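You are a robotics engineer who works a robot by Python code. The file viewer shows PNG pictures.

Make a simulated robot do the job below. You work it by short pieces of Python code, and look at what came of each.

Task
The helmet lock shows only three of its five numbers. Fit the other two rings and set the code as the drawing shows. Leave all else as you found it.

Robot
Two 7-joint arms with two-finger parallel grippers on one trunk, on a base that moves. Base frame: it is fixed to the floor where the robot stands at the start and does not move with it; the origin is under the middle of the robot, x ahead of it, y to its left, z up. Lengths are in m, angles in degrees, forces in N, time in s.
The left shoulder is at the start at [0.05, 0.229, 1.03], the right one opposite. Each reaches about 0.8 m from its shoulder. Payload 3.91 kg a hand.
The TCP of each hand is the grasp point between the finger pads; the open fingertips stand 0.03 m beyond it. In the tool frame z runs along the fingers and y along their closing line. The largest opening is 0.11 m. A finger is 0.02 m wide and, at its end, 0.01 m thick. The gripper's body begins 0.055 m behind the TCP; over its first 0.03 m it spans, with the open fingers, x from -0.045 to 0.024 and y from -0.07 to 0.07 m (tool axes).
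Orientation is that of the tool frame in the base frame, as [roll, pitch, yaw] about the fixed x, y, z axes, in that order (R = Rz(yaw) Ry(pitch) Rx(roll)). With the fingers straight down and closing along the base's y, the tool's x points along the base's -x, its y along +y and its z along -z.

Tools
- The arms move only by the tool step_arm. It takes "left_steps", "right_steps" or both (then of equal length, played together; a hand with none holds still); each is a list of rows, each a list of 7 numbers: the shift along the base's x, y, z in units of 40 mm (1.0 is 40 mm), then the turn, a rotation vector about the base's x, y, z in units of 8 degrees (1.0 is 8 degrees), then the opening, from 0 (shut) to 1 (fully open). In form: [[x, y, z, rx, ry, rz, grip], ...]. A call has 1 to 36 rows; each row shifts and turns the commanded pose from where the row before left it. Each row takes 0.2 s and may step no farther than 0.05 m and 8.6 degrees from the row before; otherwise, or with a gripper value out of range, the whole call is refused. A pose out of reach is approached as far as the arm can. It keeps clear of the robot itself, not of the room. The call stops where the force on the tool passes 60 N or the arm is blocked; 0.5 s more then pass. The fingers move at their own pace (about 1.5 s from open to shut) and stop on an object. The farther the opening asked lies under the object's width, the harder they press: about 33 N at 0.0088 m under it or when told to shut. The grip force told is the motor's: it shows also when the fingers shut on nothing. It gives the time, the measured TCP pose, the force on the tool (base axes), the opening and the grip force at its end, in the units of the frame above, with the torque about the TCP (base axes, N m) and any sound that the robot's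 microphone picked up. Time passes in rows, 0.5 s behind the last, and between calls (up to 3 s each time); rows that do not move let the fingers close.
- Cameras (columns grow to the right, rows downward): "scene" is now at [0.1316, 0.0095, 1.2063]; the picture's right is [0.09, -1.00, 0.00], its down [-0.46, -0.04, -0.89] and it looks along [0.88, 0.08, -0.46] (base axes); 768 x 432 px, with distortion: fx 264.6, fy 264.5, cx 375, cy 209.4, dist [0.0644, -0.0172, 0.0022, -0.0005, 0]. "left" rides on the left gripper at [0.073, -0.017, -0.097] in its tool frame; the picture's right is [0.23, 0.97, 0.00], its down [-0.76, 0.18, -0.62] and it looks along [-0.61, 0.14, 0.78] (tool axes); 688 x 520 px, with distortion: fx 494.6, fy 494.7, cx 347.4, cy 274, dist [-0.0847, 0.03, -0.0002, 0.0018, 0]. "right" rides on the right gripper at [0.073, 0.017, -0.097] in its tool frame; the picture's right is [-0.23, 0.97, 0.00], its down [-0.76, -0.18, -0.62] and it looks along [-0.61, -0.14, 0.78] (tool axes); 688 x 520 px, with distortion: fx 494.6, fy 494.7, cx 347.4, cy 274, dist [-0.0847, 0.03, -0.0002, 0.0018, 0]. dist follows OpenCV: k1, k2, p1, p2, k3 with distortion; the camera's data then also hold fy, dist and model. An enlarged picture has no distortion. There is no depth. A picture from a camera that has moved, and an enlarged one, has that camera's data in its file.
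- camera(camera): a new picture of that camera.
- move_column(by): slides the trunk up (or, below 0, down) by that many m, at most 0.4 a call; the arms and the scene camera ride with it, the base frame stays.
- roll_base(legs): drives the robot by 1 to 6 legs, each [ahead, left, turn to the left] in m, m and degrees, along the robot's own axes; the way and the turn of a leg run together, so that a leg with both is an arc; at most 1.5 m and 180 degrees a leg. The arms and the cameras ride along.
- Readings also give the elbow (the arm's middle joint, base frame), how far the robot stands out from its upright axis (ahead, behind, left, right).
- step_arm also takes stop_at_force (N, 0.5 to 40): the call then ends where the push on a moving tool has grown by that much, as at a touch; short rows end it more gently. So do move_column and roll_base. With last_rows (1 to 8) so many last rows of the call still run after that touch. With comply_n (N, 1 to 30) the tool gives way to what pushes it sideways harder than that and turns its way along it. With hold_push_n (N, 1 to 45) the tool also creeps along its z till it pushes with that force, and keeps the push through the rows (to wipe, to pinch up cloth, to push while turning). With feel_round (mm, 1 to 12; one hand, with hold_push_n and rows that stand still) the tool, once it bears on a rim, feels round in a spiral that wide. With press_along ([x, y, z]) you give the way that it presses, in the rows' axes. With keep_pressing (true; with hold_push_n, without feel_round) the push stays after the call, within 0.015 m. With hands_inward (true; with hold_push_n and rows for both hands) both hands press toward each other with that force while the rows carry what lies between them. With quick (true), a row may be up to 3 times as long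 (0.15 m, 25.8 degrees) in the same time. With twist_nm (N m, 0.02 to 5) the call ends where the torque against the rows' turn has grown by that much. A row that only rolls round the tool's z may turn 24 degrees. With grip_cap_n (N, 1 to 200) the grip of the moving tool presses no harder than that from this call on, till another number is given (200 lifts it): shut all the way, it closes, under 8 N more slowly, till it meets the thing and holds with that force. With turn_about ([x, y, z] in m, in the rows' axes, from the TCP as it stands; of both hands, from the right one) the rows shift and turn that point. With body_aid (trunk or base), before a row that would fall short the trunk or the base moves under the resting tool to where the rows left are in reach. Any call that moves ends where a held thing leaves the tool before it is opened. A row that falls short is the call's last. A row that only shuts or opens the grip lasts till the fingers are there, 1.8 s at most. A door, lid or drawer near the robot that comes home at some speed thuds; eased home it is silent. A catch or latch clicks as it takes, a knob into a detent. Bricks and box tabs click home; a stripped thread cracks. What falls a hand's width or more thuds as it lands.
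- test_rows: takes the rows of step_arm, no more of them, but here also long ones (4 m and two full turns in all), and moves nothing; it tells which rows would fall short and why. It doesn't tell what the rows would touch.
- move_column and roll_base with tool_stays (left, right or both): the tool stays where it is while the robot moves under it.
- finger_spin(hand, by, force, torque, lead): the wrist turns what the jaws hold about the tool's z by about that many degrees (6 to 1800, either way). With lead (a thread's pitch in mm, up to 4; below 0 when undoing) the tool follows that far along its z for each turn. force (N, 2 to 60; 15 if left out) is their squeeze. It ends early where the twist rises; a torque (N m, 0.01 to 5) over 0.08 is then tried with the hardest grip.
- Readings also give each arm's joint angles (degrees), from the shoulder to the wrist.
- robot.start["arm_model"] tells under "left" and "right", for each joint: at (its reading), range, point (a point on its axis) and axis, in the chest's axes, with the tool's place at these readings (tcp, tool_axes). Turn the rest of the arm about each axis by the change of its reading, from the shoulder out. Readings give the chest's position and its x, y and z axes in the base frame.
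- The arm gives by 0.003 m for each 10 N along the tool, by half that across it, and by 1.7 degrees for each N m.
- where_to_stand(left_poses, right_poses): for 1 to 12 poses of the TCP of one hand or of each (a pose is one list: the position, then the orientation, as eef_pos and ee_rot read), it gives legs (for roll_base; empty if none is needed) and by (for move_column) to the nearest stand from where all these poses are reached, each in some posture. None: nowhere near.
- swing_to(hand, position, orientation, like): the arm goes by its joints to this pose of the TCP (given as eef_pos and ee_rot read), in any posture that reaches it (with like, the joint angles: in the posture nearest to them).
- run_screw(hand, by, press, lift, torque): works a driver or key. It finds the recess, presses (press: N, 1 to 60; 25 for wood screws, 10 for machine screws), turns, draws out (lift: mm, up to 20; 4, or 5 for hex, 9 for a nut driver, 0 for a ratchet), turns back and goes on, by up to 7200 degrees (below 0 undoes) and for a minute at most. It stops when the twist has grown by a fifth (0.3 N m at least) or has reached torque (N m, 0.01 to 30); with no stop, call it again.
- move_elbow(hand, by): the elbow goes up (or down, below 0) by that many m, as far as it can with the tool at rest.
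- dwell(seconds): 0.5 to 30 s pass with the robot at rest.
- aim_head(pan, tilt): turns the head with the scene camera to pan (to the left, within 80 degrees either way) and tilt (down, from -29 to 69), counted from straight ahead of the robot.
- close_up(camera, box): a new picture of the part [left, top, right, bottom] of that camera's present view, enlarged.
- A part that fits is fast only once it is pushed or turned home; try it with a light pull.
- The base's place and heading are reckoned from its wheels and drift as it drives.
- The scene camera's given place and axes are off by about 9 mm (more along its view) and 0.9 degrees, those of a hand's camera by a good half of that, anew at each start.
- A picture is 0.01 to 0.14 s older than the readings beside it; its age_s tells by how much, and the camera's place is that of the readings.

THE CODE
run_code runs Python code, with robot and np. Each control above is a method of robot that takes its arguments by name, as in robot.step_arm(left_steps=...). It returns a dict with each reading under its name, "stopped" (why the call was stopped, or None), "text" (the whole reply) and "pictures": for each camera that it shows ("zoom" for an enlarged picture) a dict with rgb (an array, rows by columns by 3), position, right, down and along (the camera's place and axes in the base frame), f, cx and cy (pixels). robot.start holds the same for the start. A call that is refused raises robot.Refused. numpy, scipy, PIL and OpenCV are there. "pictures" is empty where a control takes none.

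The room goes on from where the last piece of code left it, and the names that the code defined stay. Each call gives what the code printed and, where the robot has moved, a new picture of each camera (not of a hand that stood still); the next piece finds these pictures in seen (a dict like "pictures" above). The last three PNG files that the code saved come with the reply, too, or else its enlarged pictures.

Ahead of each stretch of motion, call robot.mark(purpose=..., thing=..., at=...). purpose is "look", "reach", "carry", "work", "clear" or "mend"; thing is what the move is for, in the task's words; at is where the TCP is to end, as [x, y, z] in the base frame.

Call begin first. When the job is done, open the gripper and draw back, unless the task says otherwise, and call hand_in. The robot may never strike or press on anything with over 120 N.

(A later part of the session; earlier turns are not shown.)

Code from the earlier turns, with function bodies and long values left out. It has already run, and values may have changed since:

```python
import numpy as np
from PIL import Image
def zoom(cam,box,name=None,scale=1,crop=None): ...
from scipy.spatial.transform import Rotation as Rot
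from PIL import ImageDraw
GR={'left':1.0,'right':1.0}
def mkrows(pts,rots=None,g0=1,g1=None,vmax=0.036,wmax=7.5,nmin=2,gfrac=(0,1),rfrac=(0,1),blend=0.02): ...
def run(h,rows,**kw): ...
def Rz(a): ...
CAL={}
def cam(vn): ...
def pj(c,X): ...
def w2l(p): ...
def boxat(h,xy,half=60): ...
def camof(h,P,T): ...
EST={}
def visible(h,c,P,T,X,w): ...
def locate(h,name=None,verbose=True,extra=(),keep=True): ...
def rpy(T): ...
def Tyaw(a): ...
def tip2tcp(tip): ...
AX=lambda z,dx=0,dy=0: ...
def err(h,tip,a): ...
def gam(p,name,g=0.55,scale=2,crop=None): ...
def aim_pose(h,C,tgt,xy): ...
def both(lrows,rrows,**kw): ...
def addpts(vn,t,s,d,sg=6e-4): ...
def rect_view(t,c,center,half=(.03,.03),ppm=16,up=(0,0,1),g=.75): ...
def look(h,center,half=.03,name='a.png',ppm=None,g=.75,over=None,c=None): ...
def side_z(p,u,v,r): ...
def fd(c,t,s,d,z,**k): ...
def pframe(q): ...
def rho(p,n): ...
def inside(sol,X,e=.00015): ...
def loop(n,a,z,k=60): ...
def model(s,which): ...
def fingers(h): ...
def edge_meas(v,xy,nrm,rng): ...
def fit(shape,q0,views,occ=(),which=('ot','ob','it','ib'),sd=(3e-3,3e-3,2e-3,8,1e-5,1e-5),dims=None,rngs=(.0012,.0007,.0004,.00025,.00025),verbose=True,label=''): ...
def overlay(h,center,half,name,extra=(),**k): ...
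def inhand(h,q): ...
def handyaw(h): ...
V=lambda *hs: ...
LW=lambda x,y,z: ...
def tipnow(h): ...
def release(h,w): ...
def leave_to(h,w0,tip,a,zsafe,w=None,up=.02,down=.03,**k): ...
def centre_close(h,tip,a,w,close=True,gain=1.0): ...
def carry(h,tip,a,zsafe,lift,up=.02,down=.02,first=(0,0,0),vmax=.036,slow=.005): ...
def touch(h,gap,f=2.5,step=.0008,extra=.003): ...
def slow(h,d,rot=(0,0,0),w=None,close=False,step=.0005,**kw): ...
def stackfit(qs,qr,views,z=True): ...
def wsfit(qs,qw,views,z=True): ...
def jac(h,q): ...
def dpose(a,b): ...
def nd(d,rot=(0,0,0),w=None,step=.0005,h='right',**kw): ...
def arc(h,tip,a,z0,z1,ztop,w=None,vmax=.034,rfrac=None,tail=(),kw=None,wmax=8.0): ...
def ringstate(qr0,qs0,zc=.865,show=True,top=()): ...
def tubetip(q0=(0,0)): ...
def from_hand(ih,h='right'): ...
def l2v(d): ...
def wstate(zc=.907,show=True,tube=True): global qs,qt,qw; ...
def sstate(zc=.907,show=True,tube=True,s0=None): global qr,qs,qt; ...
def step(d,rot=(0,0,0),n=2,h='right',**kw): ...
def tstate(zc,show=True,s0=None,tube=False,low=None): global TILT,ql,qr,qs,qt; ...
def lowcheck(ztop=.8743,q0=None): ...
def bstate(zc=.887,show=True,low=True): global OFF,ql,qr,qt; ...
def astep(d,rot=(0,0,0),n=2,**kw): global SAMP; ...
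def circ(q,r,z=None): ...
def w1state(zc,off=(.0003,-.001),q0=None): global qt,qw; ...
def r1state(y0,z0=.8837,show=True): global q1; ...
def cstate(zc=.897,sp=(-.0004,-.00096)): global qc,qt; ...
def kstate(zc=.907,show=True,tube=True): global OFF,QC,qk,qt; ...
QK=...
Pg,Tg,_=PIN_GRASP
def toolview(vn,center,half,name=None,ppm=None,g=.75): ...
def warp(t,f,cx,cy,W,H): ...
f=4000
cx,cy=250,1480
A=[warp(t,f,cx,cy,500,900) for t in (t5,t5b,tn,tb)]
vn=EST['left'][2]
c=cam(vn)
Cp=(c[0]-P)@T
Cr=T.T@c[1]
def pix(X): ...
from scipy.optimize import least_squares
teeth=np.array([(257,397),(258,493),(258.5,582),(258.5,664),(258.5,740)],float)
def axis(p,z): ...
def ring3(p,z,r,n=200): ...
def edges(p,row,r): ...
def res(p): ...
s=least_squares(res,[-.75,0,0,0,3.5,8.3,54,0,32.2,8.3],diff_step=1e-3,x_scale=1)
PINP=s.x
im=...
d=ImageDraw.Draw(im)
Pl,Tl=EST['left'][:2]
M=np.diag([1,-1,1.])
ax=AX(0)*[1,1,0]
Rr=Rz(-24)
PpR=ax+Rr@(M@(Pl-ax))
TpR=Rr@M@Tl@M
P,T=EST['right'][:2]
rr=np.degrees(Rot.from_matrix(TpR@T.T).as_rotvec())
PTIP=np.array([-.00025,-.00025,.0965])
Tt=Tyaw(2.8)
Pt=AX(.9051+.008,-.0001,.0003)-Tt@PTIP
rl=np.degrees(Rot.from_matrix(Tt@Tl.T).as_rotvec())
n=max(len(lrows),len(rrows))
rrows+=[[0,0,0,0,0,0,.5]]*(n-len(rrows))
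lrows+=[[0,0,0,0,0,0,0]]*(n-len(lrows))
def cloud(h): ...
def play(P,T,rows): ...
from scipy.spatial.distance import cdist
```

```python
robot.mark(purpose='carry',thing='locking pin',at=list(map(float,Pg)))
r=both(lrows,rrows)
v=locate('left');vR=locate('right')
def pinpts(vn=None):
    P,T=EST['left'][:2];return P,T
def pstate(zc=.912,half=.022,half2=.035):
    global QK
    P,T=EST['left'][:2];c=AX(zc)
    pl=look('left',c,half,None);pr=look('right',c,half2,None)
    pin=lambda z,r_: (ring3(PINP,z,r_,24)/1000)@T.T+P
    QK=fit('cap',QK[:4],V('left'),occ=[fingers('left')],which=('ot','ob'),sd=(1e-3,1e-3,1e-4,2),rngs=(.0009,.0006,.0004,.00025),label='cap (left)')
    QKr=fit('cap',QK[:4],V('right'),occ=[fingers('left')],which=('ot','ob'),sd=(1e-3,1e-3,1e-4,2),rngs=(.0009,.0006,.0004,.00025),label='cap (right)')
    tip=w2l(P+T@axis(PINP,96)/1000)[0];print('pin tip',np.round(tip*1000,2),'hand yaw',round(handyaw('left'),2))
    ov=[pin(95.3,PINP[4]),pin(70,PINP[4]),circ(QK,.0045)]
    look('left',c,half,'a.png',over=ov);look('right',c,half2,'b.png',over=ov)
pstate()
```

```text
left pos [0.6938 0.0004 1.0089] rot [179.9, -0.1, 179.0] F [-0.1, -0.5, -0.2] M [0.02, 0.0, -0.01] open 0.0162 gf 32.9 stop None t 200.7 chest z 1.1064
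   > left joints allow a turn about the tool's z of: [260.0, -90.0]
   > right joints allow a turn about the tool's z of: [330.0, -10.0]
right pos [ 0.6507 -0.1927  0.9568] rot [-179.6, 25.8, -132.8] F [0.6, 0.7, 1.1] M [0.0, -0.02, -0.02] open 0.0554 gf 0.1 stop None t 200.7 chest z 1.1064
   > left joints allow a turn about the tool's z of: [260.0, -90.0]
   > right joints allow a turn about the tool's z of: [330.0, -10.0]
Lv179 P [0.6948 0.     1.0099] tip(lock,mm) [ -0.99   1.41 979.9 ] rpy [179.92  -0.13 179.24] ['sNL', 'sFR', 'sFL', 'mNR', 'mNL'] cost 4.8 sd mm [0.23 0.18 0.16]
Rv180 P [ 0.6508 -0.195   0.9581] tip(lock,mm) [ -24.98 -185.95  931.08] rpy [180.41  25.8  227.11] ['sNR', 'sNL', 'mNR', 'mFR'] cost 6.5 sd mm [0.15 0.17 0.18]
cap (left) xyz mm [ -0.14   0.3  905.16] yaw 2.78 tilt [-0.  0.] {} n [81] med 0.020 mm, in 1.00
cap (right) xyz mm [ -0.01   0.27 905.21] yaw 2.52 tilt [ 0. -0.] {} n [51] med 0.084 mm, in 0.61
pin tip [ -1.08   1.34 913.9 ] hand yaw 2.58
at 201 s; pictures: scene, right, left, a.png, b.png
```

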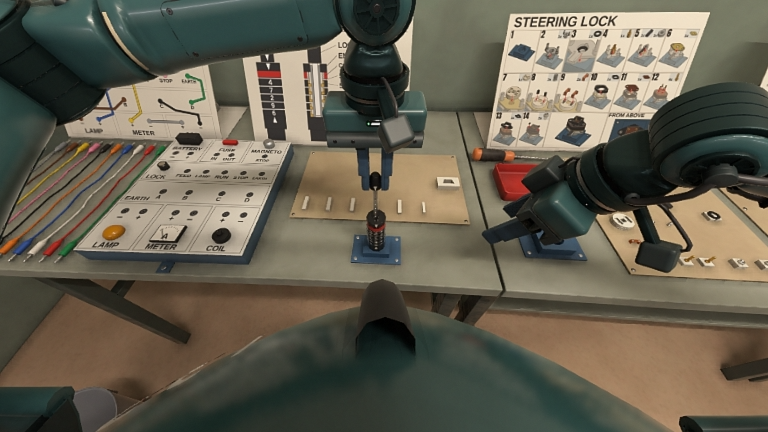

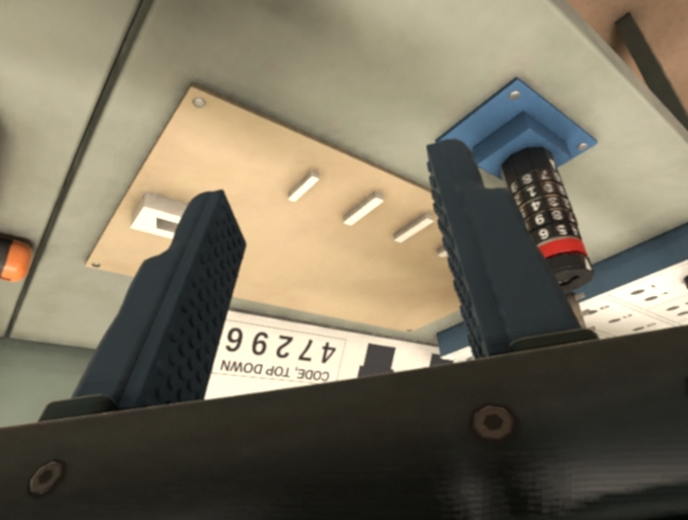

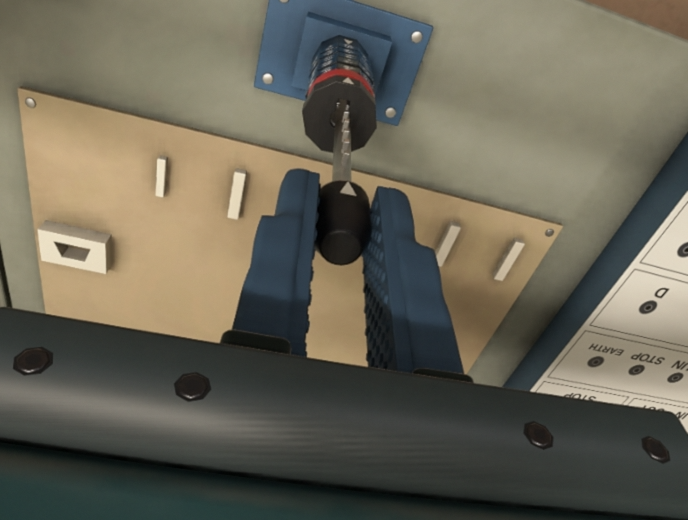

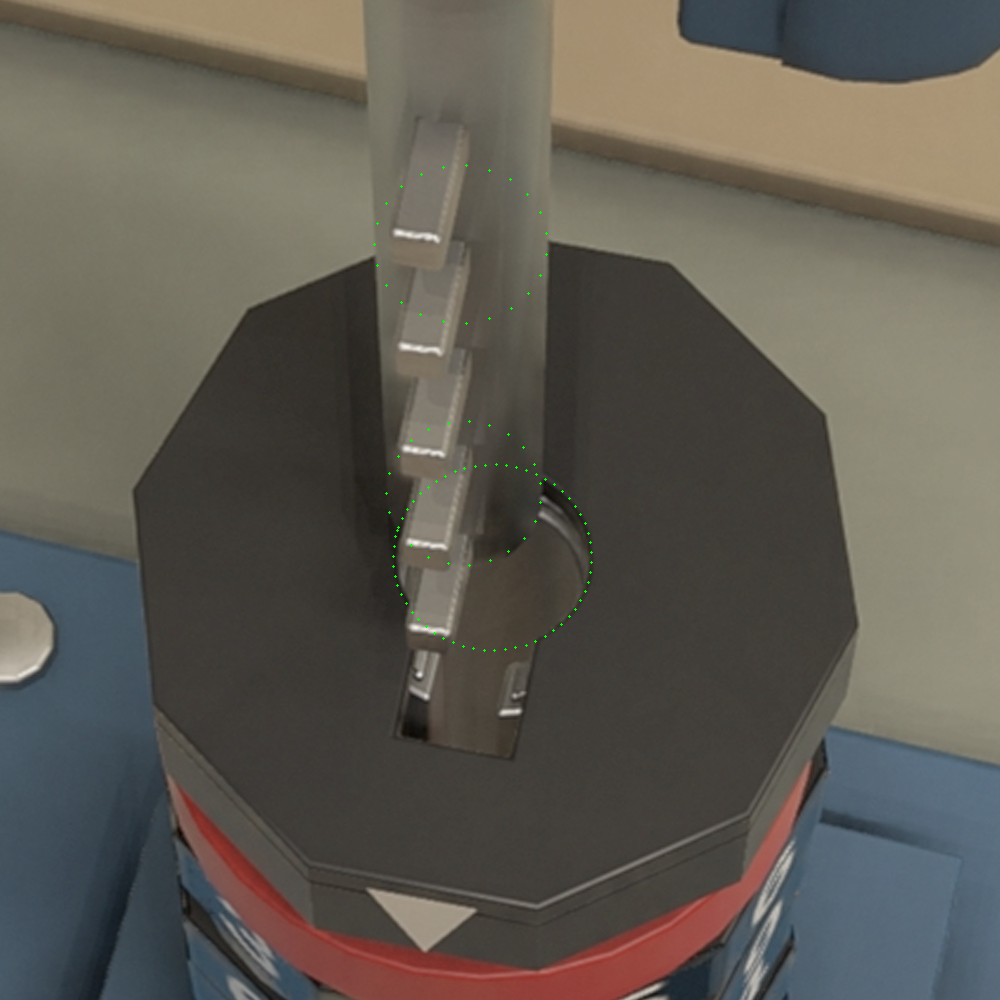

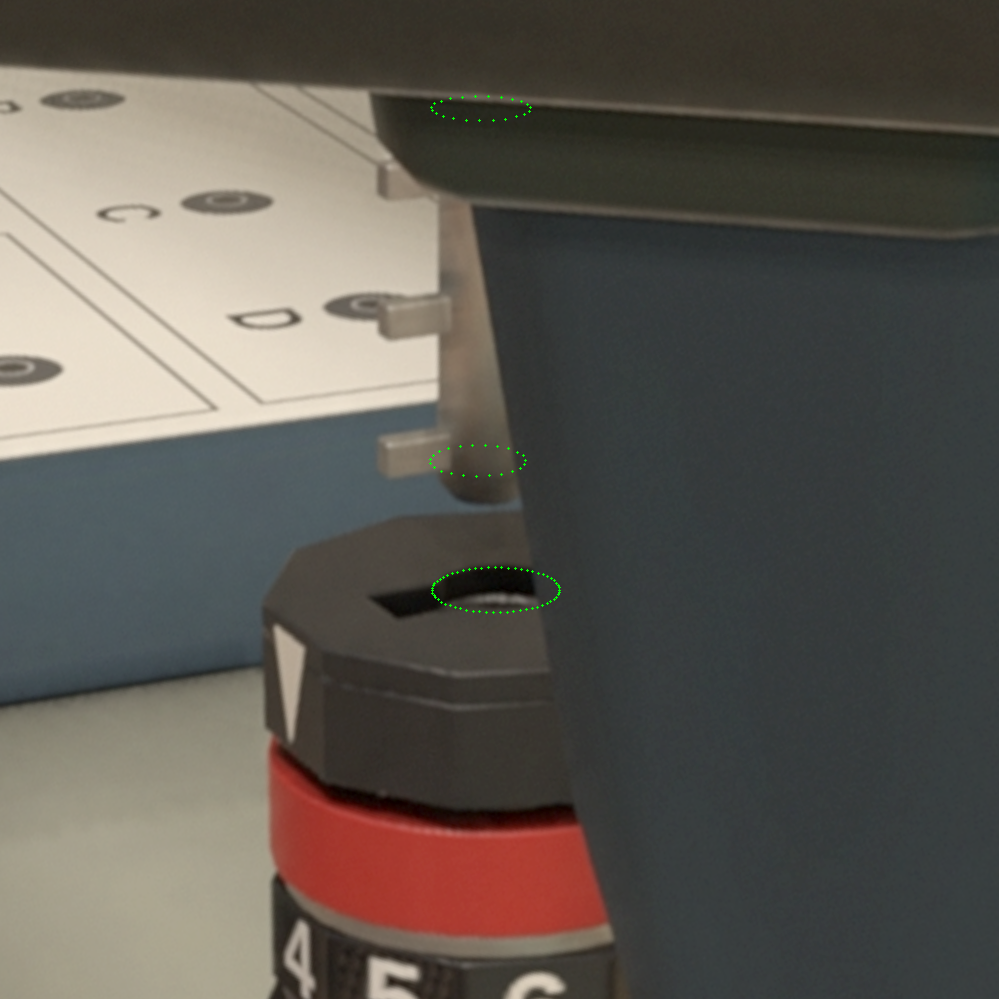

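```python
res0=res
s=least_squares(lambda p:np.r_[res0(p),(p[2]+0.05)/.05,p[7]/.015],PINP,diff_step=1e-3);PINP=s.x;print(np.round(PINP,3),s.cost)
r=step([.35,-.85,-4.8],n=2,h='left')
v=locate('left');vR=locate('right');pstate(.908)
```

```text
[-0.273 -0.099 -0.004 -0.032  3.357  9.617 48.707 -0.063 31.746  8.506] 14.76467354243908
left pos [ 0.6955 -0.0002  1.0052] rot [179.9, -0.1, 179.3] F [-0.3, 0.1, 0.2] M [0.04, 0.02, 0.01] open 0.0162 gf 32.9 stop None t 201.4 chest z 1.1064
   > left joints allow a turn about the tool's z of: [260.0, -90.0]
Lv181 P [ 0.6961 -0.0012  1.0055] tip(lock,mm) [  0.4    0.29 975.5 ] rpy [179.9   -0.19 179.29] ['sNL', 'sFR', 'sFL', 'mNR', 'mNL'] cost 4.6 sd mm [0.22 0.17 0.16]
Rv182 P [ 0.6508 -0.195   0.9581] tip(lock,mm) [ -25.01 -185.98  931.15] rpy [180.4   25.8  227.13] ['sNR', 'sNL', 'mNR', 'mFR'] cost 6.8 sd mm [0.15 0.17 0.18]
cap (left) xyz mm [ -0.01   0.21 905.18] yaw 2.79 tilt [-0.  0.] {} n [80] med 0.015 mm, in 0.99
cap (right) xyz mm [ -0.01   0.33 905.21] yaw 2.57 tilt [0. 0.] {} n [47] med 0.060 mm, in 0.72
pin tip [  0.46   0.27 909.5 ] hand yaw 2.63
at 201 s; pictures: scene, left, a.png, b.png
```

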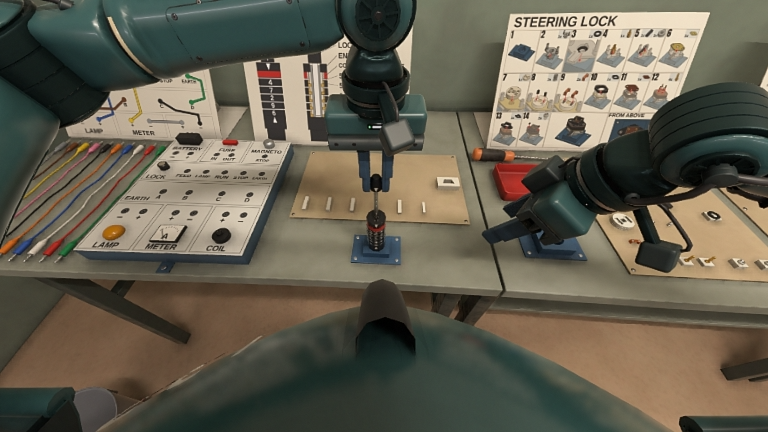

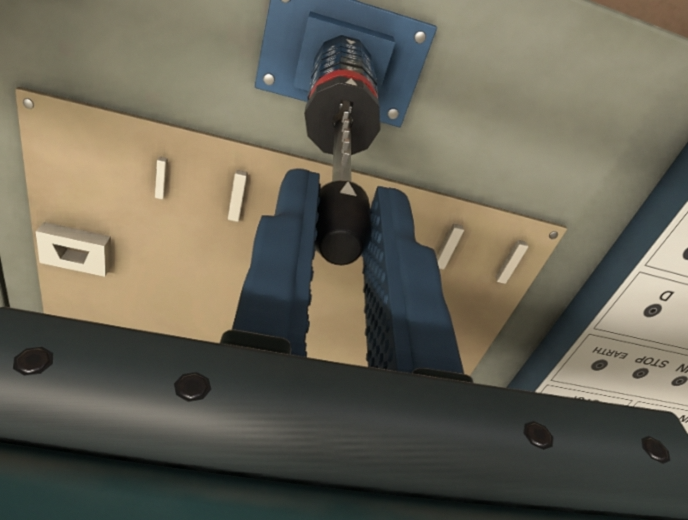

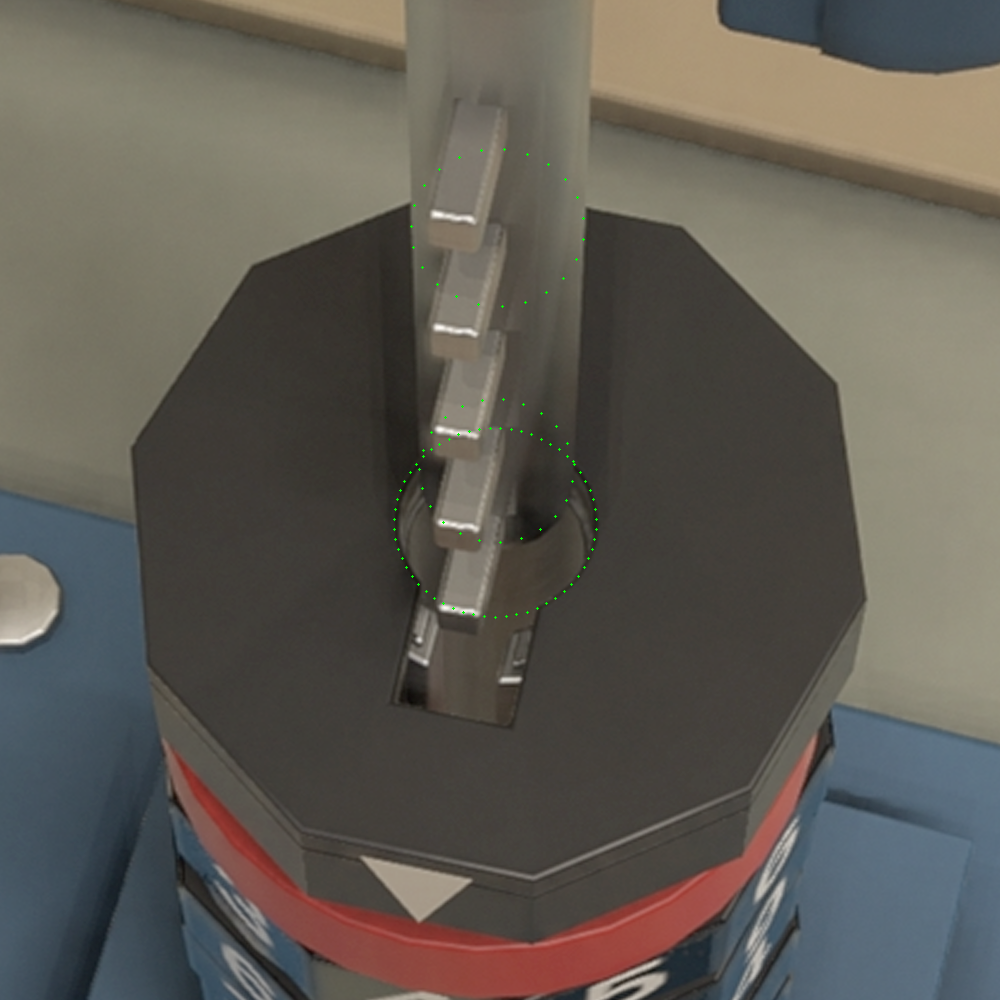

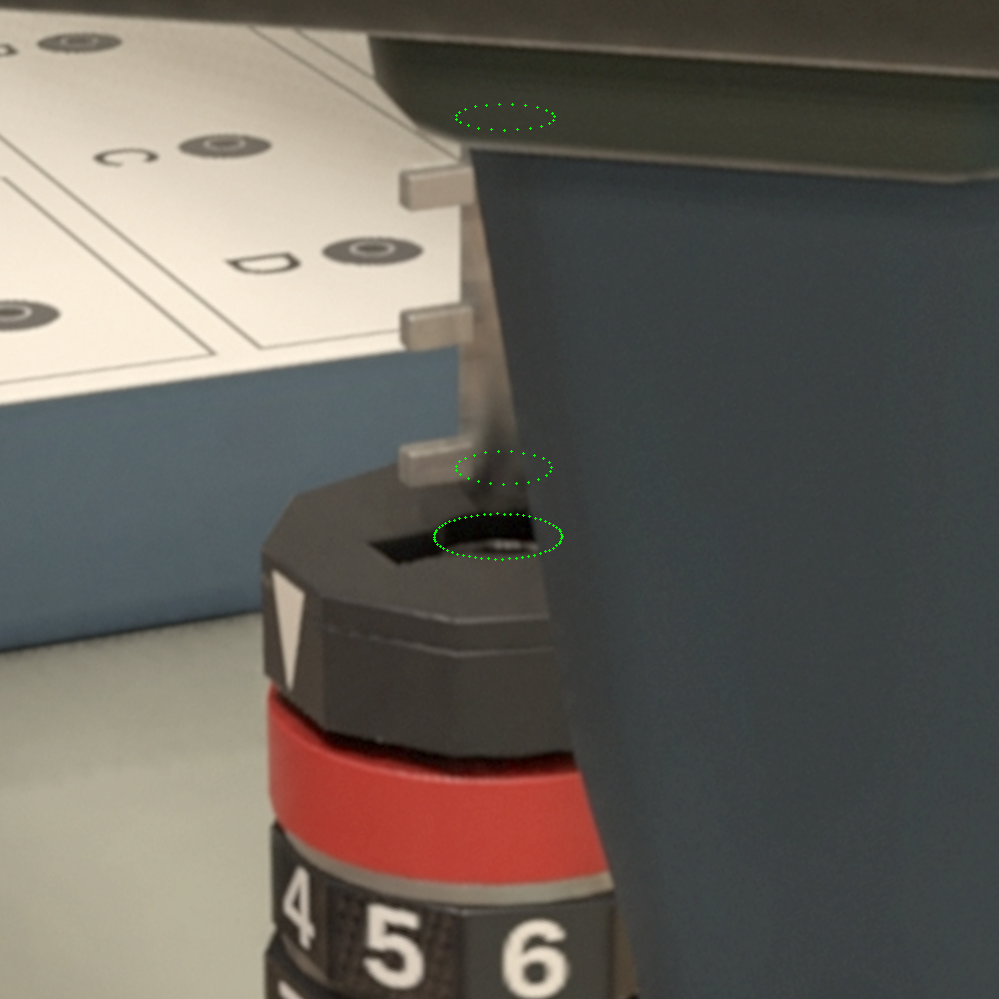

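```python
d0=l2v([-.00055,0,-.001])
rows=[[*map(float,d0/.04),0,0,0,0]]+[[0,0,-s/1000/.04,0,0,0,0] for s in [1.5]*7+[2,2.5]+[3]*16+[2.2,1.6]+[1]*3]
print(len(rows),sum(x[2] for x in rows)*40)
r=run('left',rows,stop_at_force=4)
v=locate('left');vR=locate('right')
look('left',AX(.905),.03,'a.png');look('right',AX(.89),.045,'b.png')
```

```text
31 -70.8
left pos [ 0.6958 -0.0012  0.9374] rot [179.9, -0.1, 179.3] F [-0.2, -0.5, 0.7] M [0.0, 0.0, -0.01] open 0.0162 gf 32.7 stop stopped in row 31 (left hand): the force on the tool changed by as much as was asked; the commanded pose now lies on the row's line, as far along as the tool got t 208.3 chest z 1.1026
   > left joints allow a turn about the tool's z of: [260.0, -80.0]
   > stopped in row 31 (left hand): the force on the tool changed by as much as was asked; the commanded pose now lies on the row's line, as far along as the tool got
Lv183 P [ 0.6948 -0.0014  0.9373] tip(lock,mm) [ -0.92  -0.05 907.29] rpy [179.9   -0.14 179.28] ['sNR', 'sNL', 'sFR', 'sFL', 'mNL'] cost 2.0 sd mm [0.15 0.13 0.12]
Rv184 P [ 0.6507 -0.195   0.9581] tip(lock,mm) [ -25.09 -185.99  931.11] rpy [180.39  25.8  227.12] ['sNR', 'sNL', 'mNR', 'mFR'] cost 7.2 sd mm [0.15 0.17 0.18]
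at 208 s; pictures: scene, left, a.png, b.png
```

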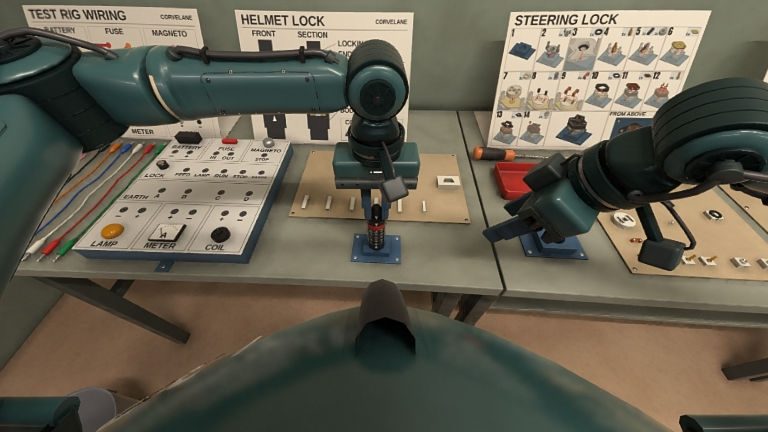

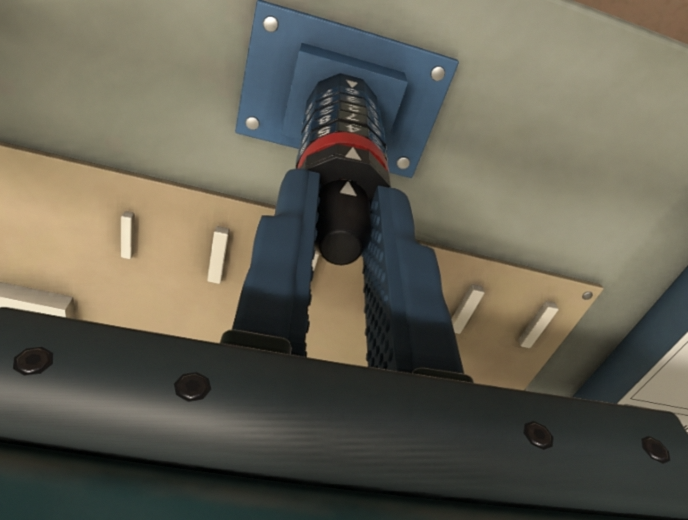

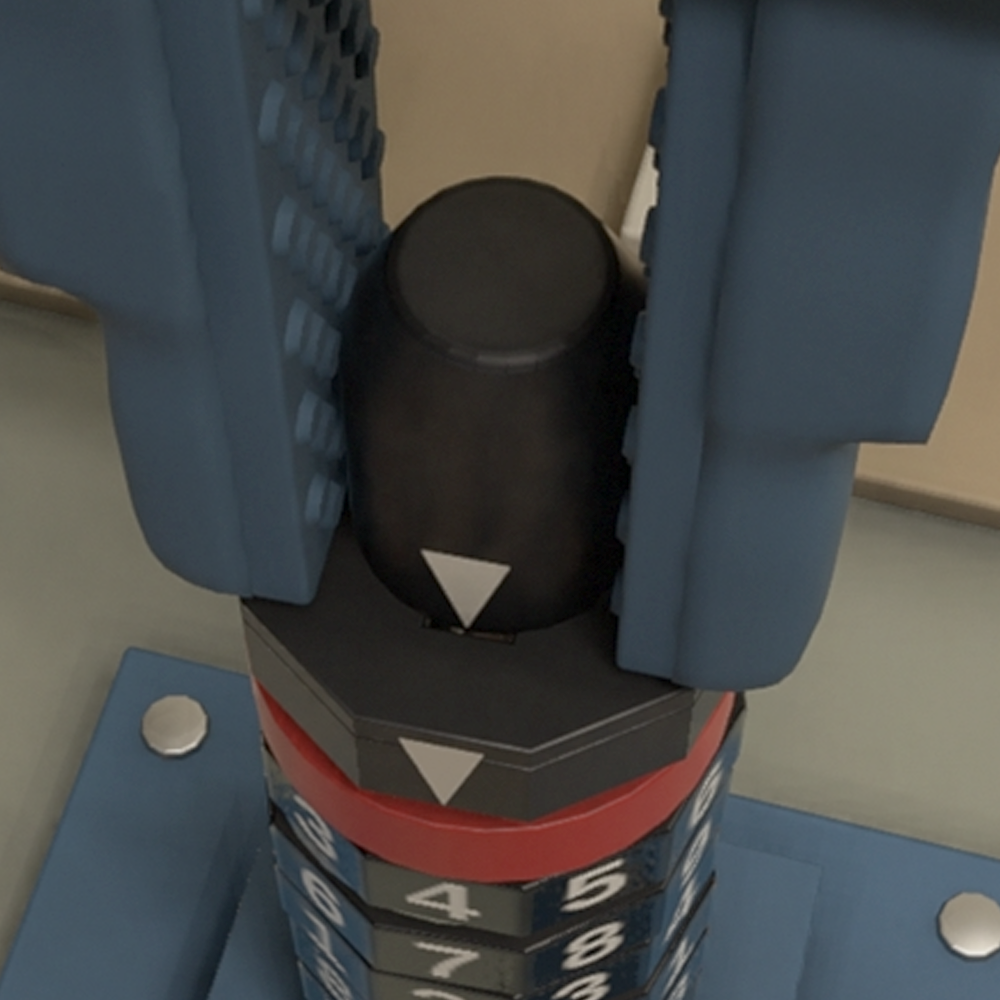

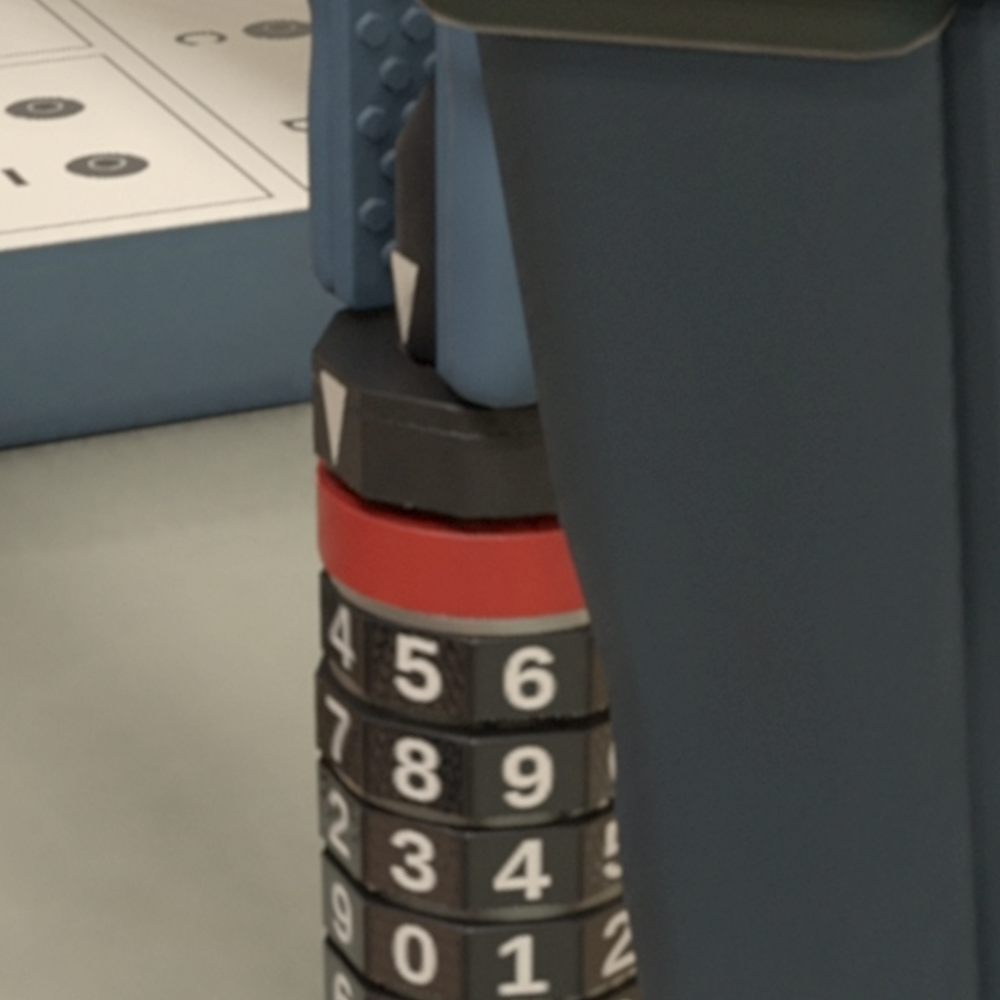

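```python
P,T=EST['left'][:2];end=tip2tcp(LW(-.10,.015,.98))
rows=[[0,0,0,0,0,0,.045/.11]]+mkrows([[0,0,.05],end-P],None,.045/.11,.08/.11,blend=.03)
t=robot.test_rows(left_steps=rows)['text'];print(t)
assert 'every row' in t
robot.mark(purpose='clear',thing='locking pin',at=list(map(float,end)))
r=run('left',rows)
print([x for x in r['text'].split('\n') if 'heard' in x])
v=locate('left');vR=locate('right')
look('left',AX(.875),.055,'a.png');look('right',AX(.875),.06,'b.png')
p=zoom('scene',[336,185,416,265],'c.png',scale=2)
```

```text
every row is in reach
left pos [0.5959 0.0195 1.0071] rot [-179.9, 0.4, 179.3] F [-0.3, 0.2, -0.1] M [-0.01, 0.01, 0.01] open 0.0802 gf 0.0 stop None t 210.5 chest z 1.1026
   > left joints allow a turn about the tool's z of: [280.0, -70.0]
[]
Lv185 P [0.596  0.0194 1.008 ] tip(lock,mm) [-100.48   14.88  977.96] rpy [180.13   0.35 179.27] ['sNR', 'sNL', 'sFR', 'sFL', 'mNR'] cost 3.1 sd mm [0.22 0.21 0.24]
Rv186 P [ 0.6508 -0.195   0.9581] tip(lock,mm) [ -25.02 -185.97  931.07] rpy [180.41  25.8  227.1 ] ['sNR', 'sNL', 'mNR', 'mFR'] cost 6.5 sd mm [0.15 0.17 0.18]
at 211 s; pictures: scene, left, a.png, b.png, c.png
```

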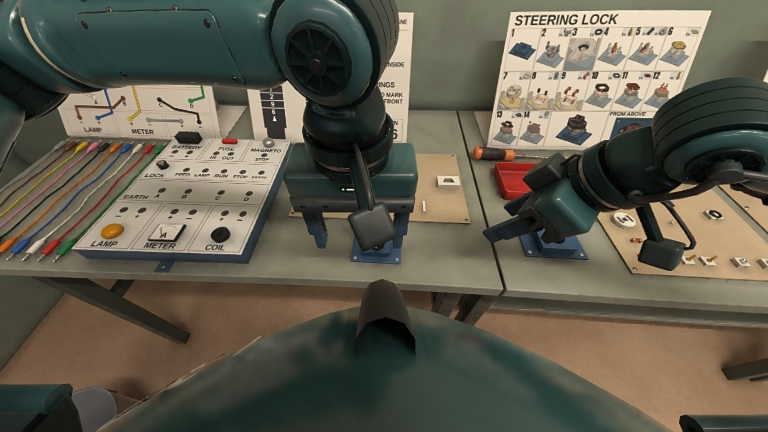

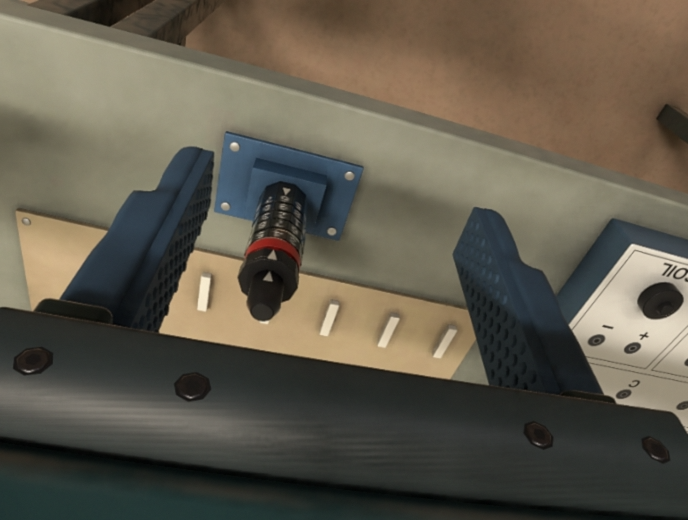

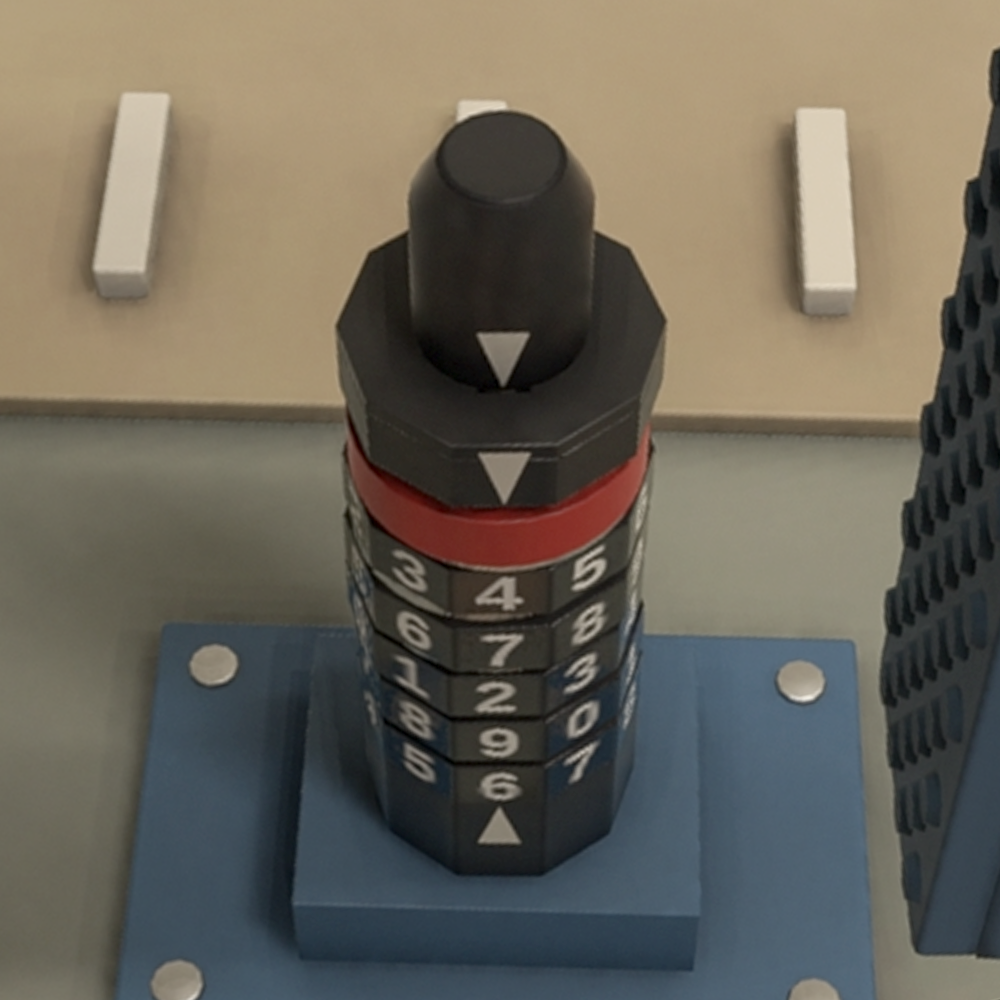

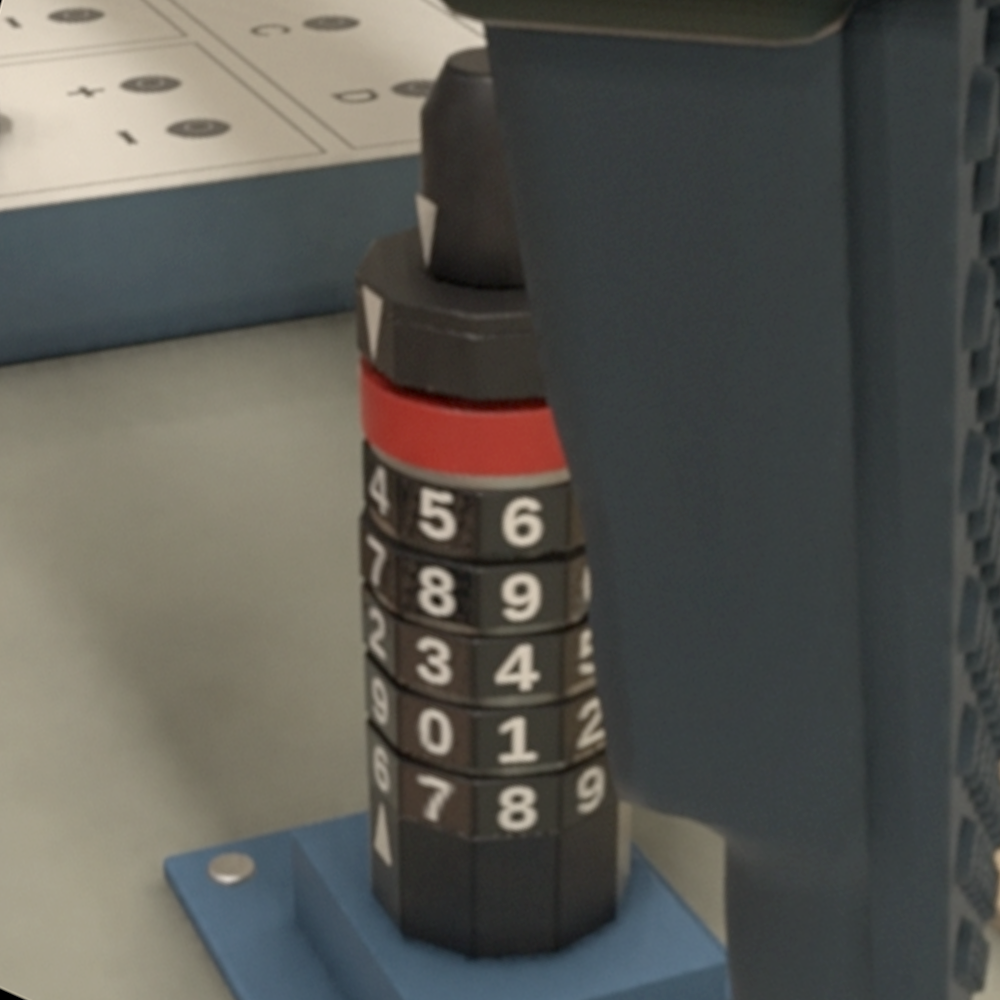

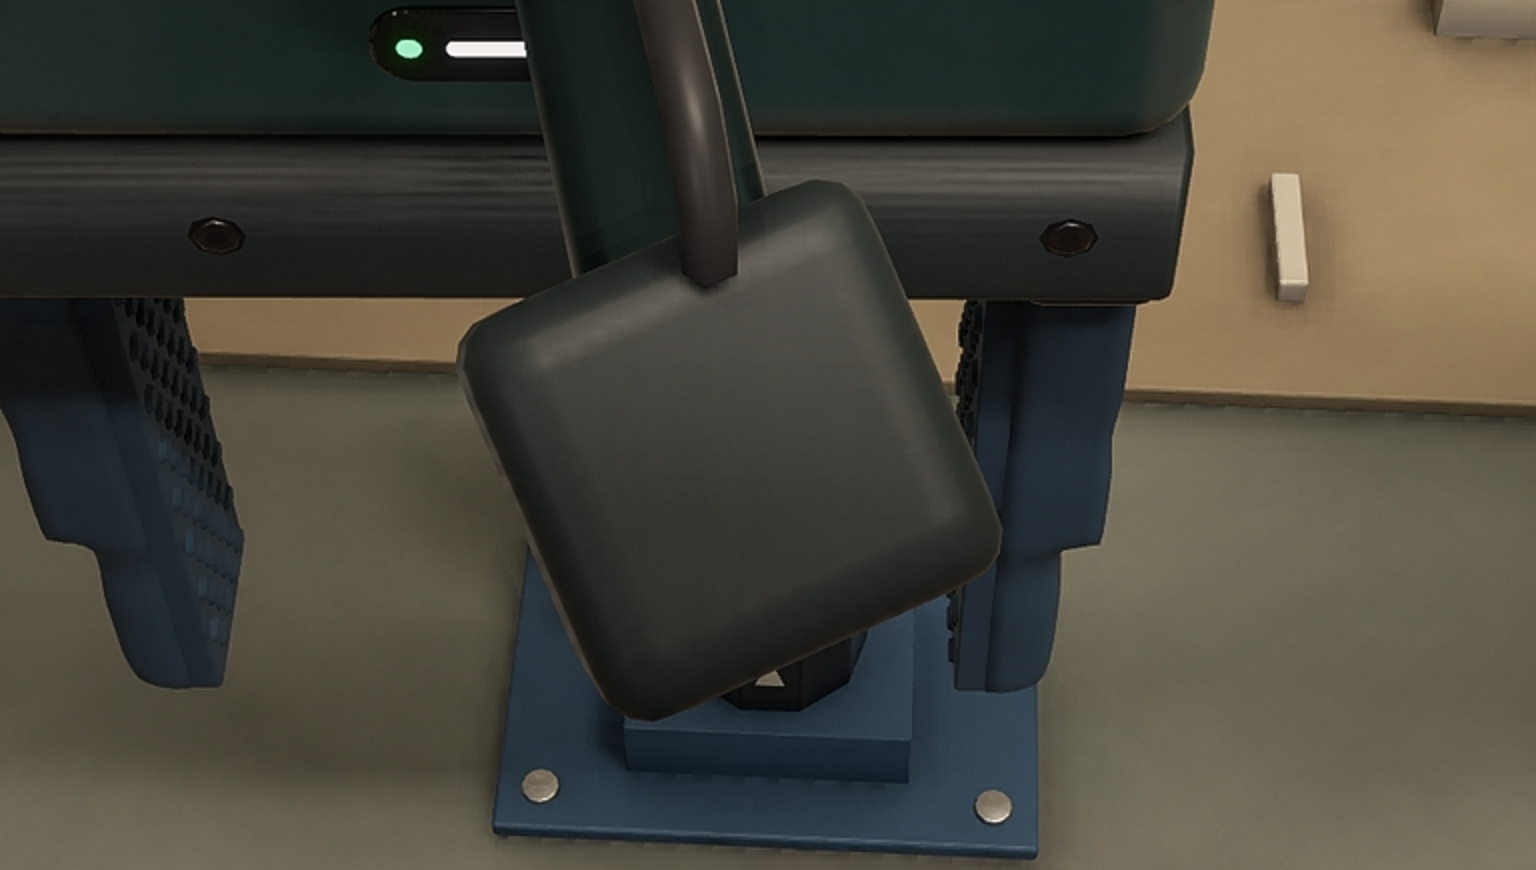

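Request:
hand_in()

```text
Handed in.
```

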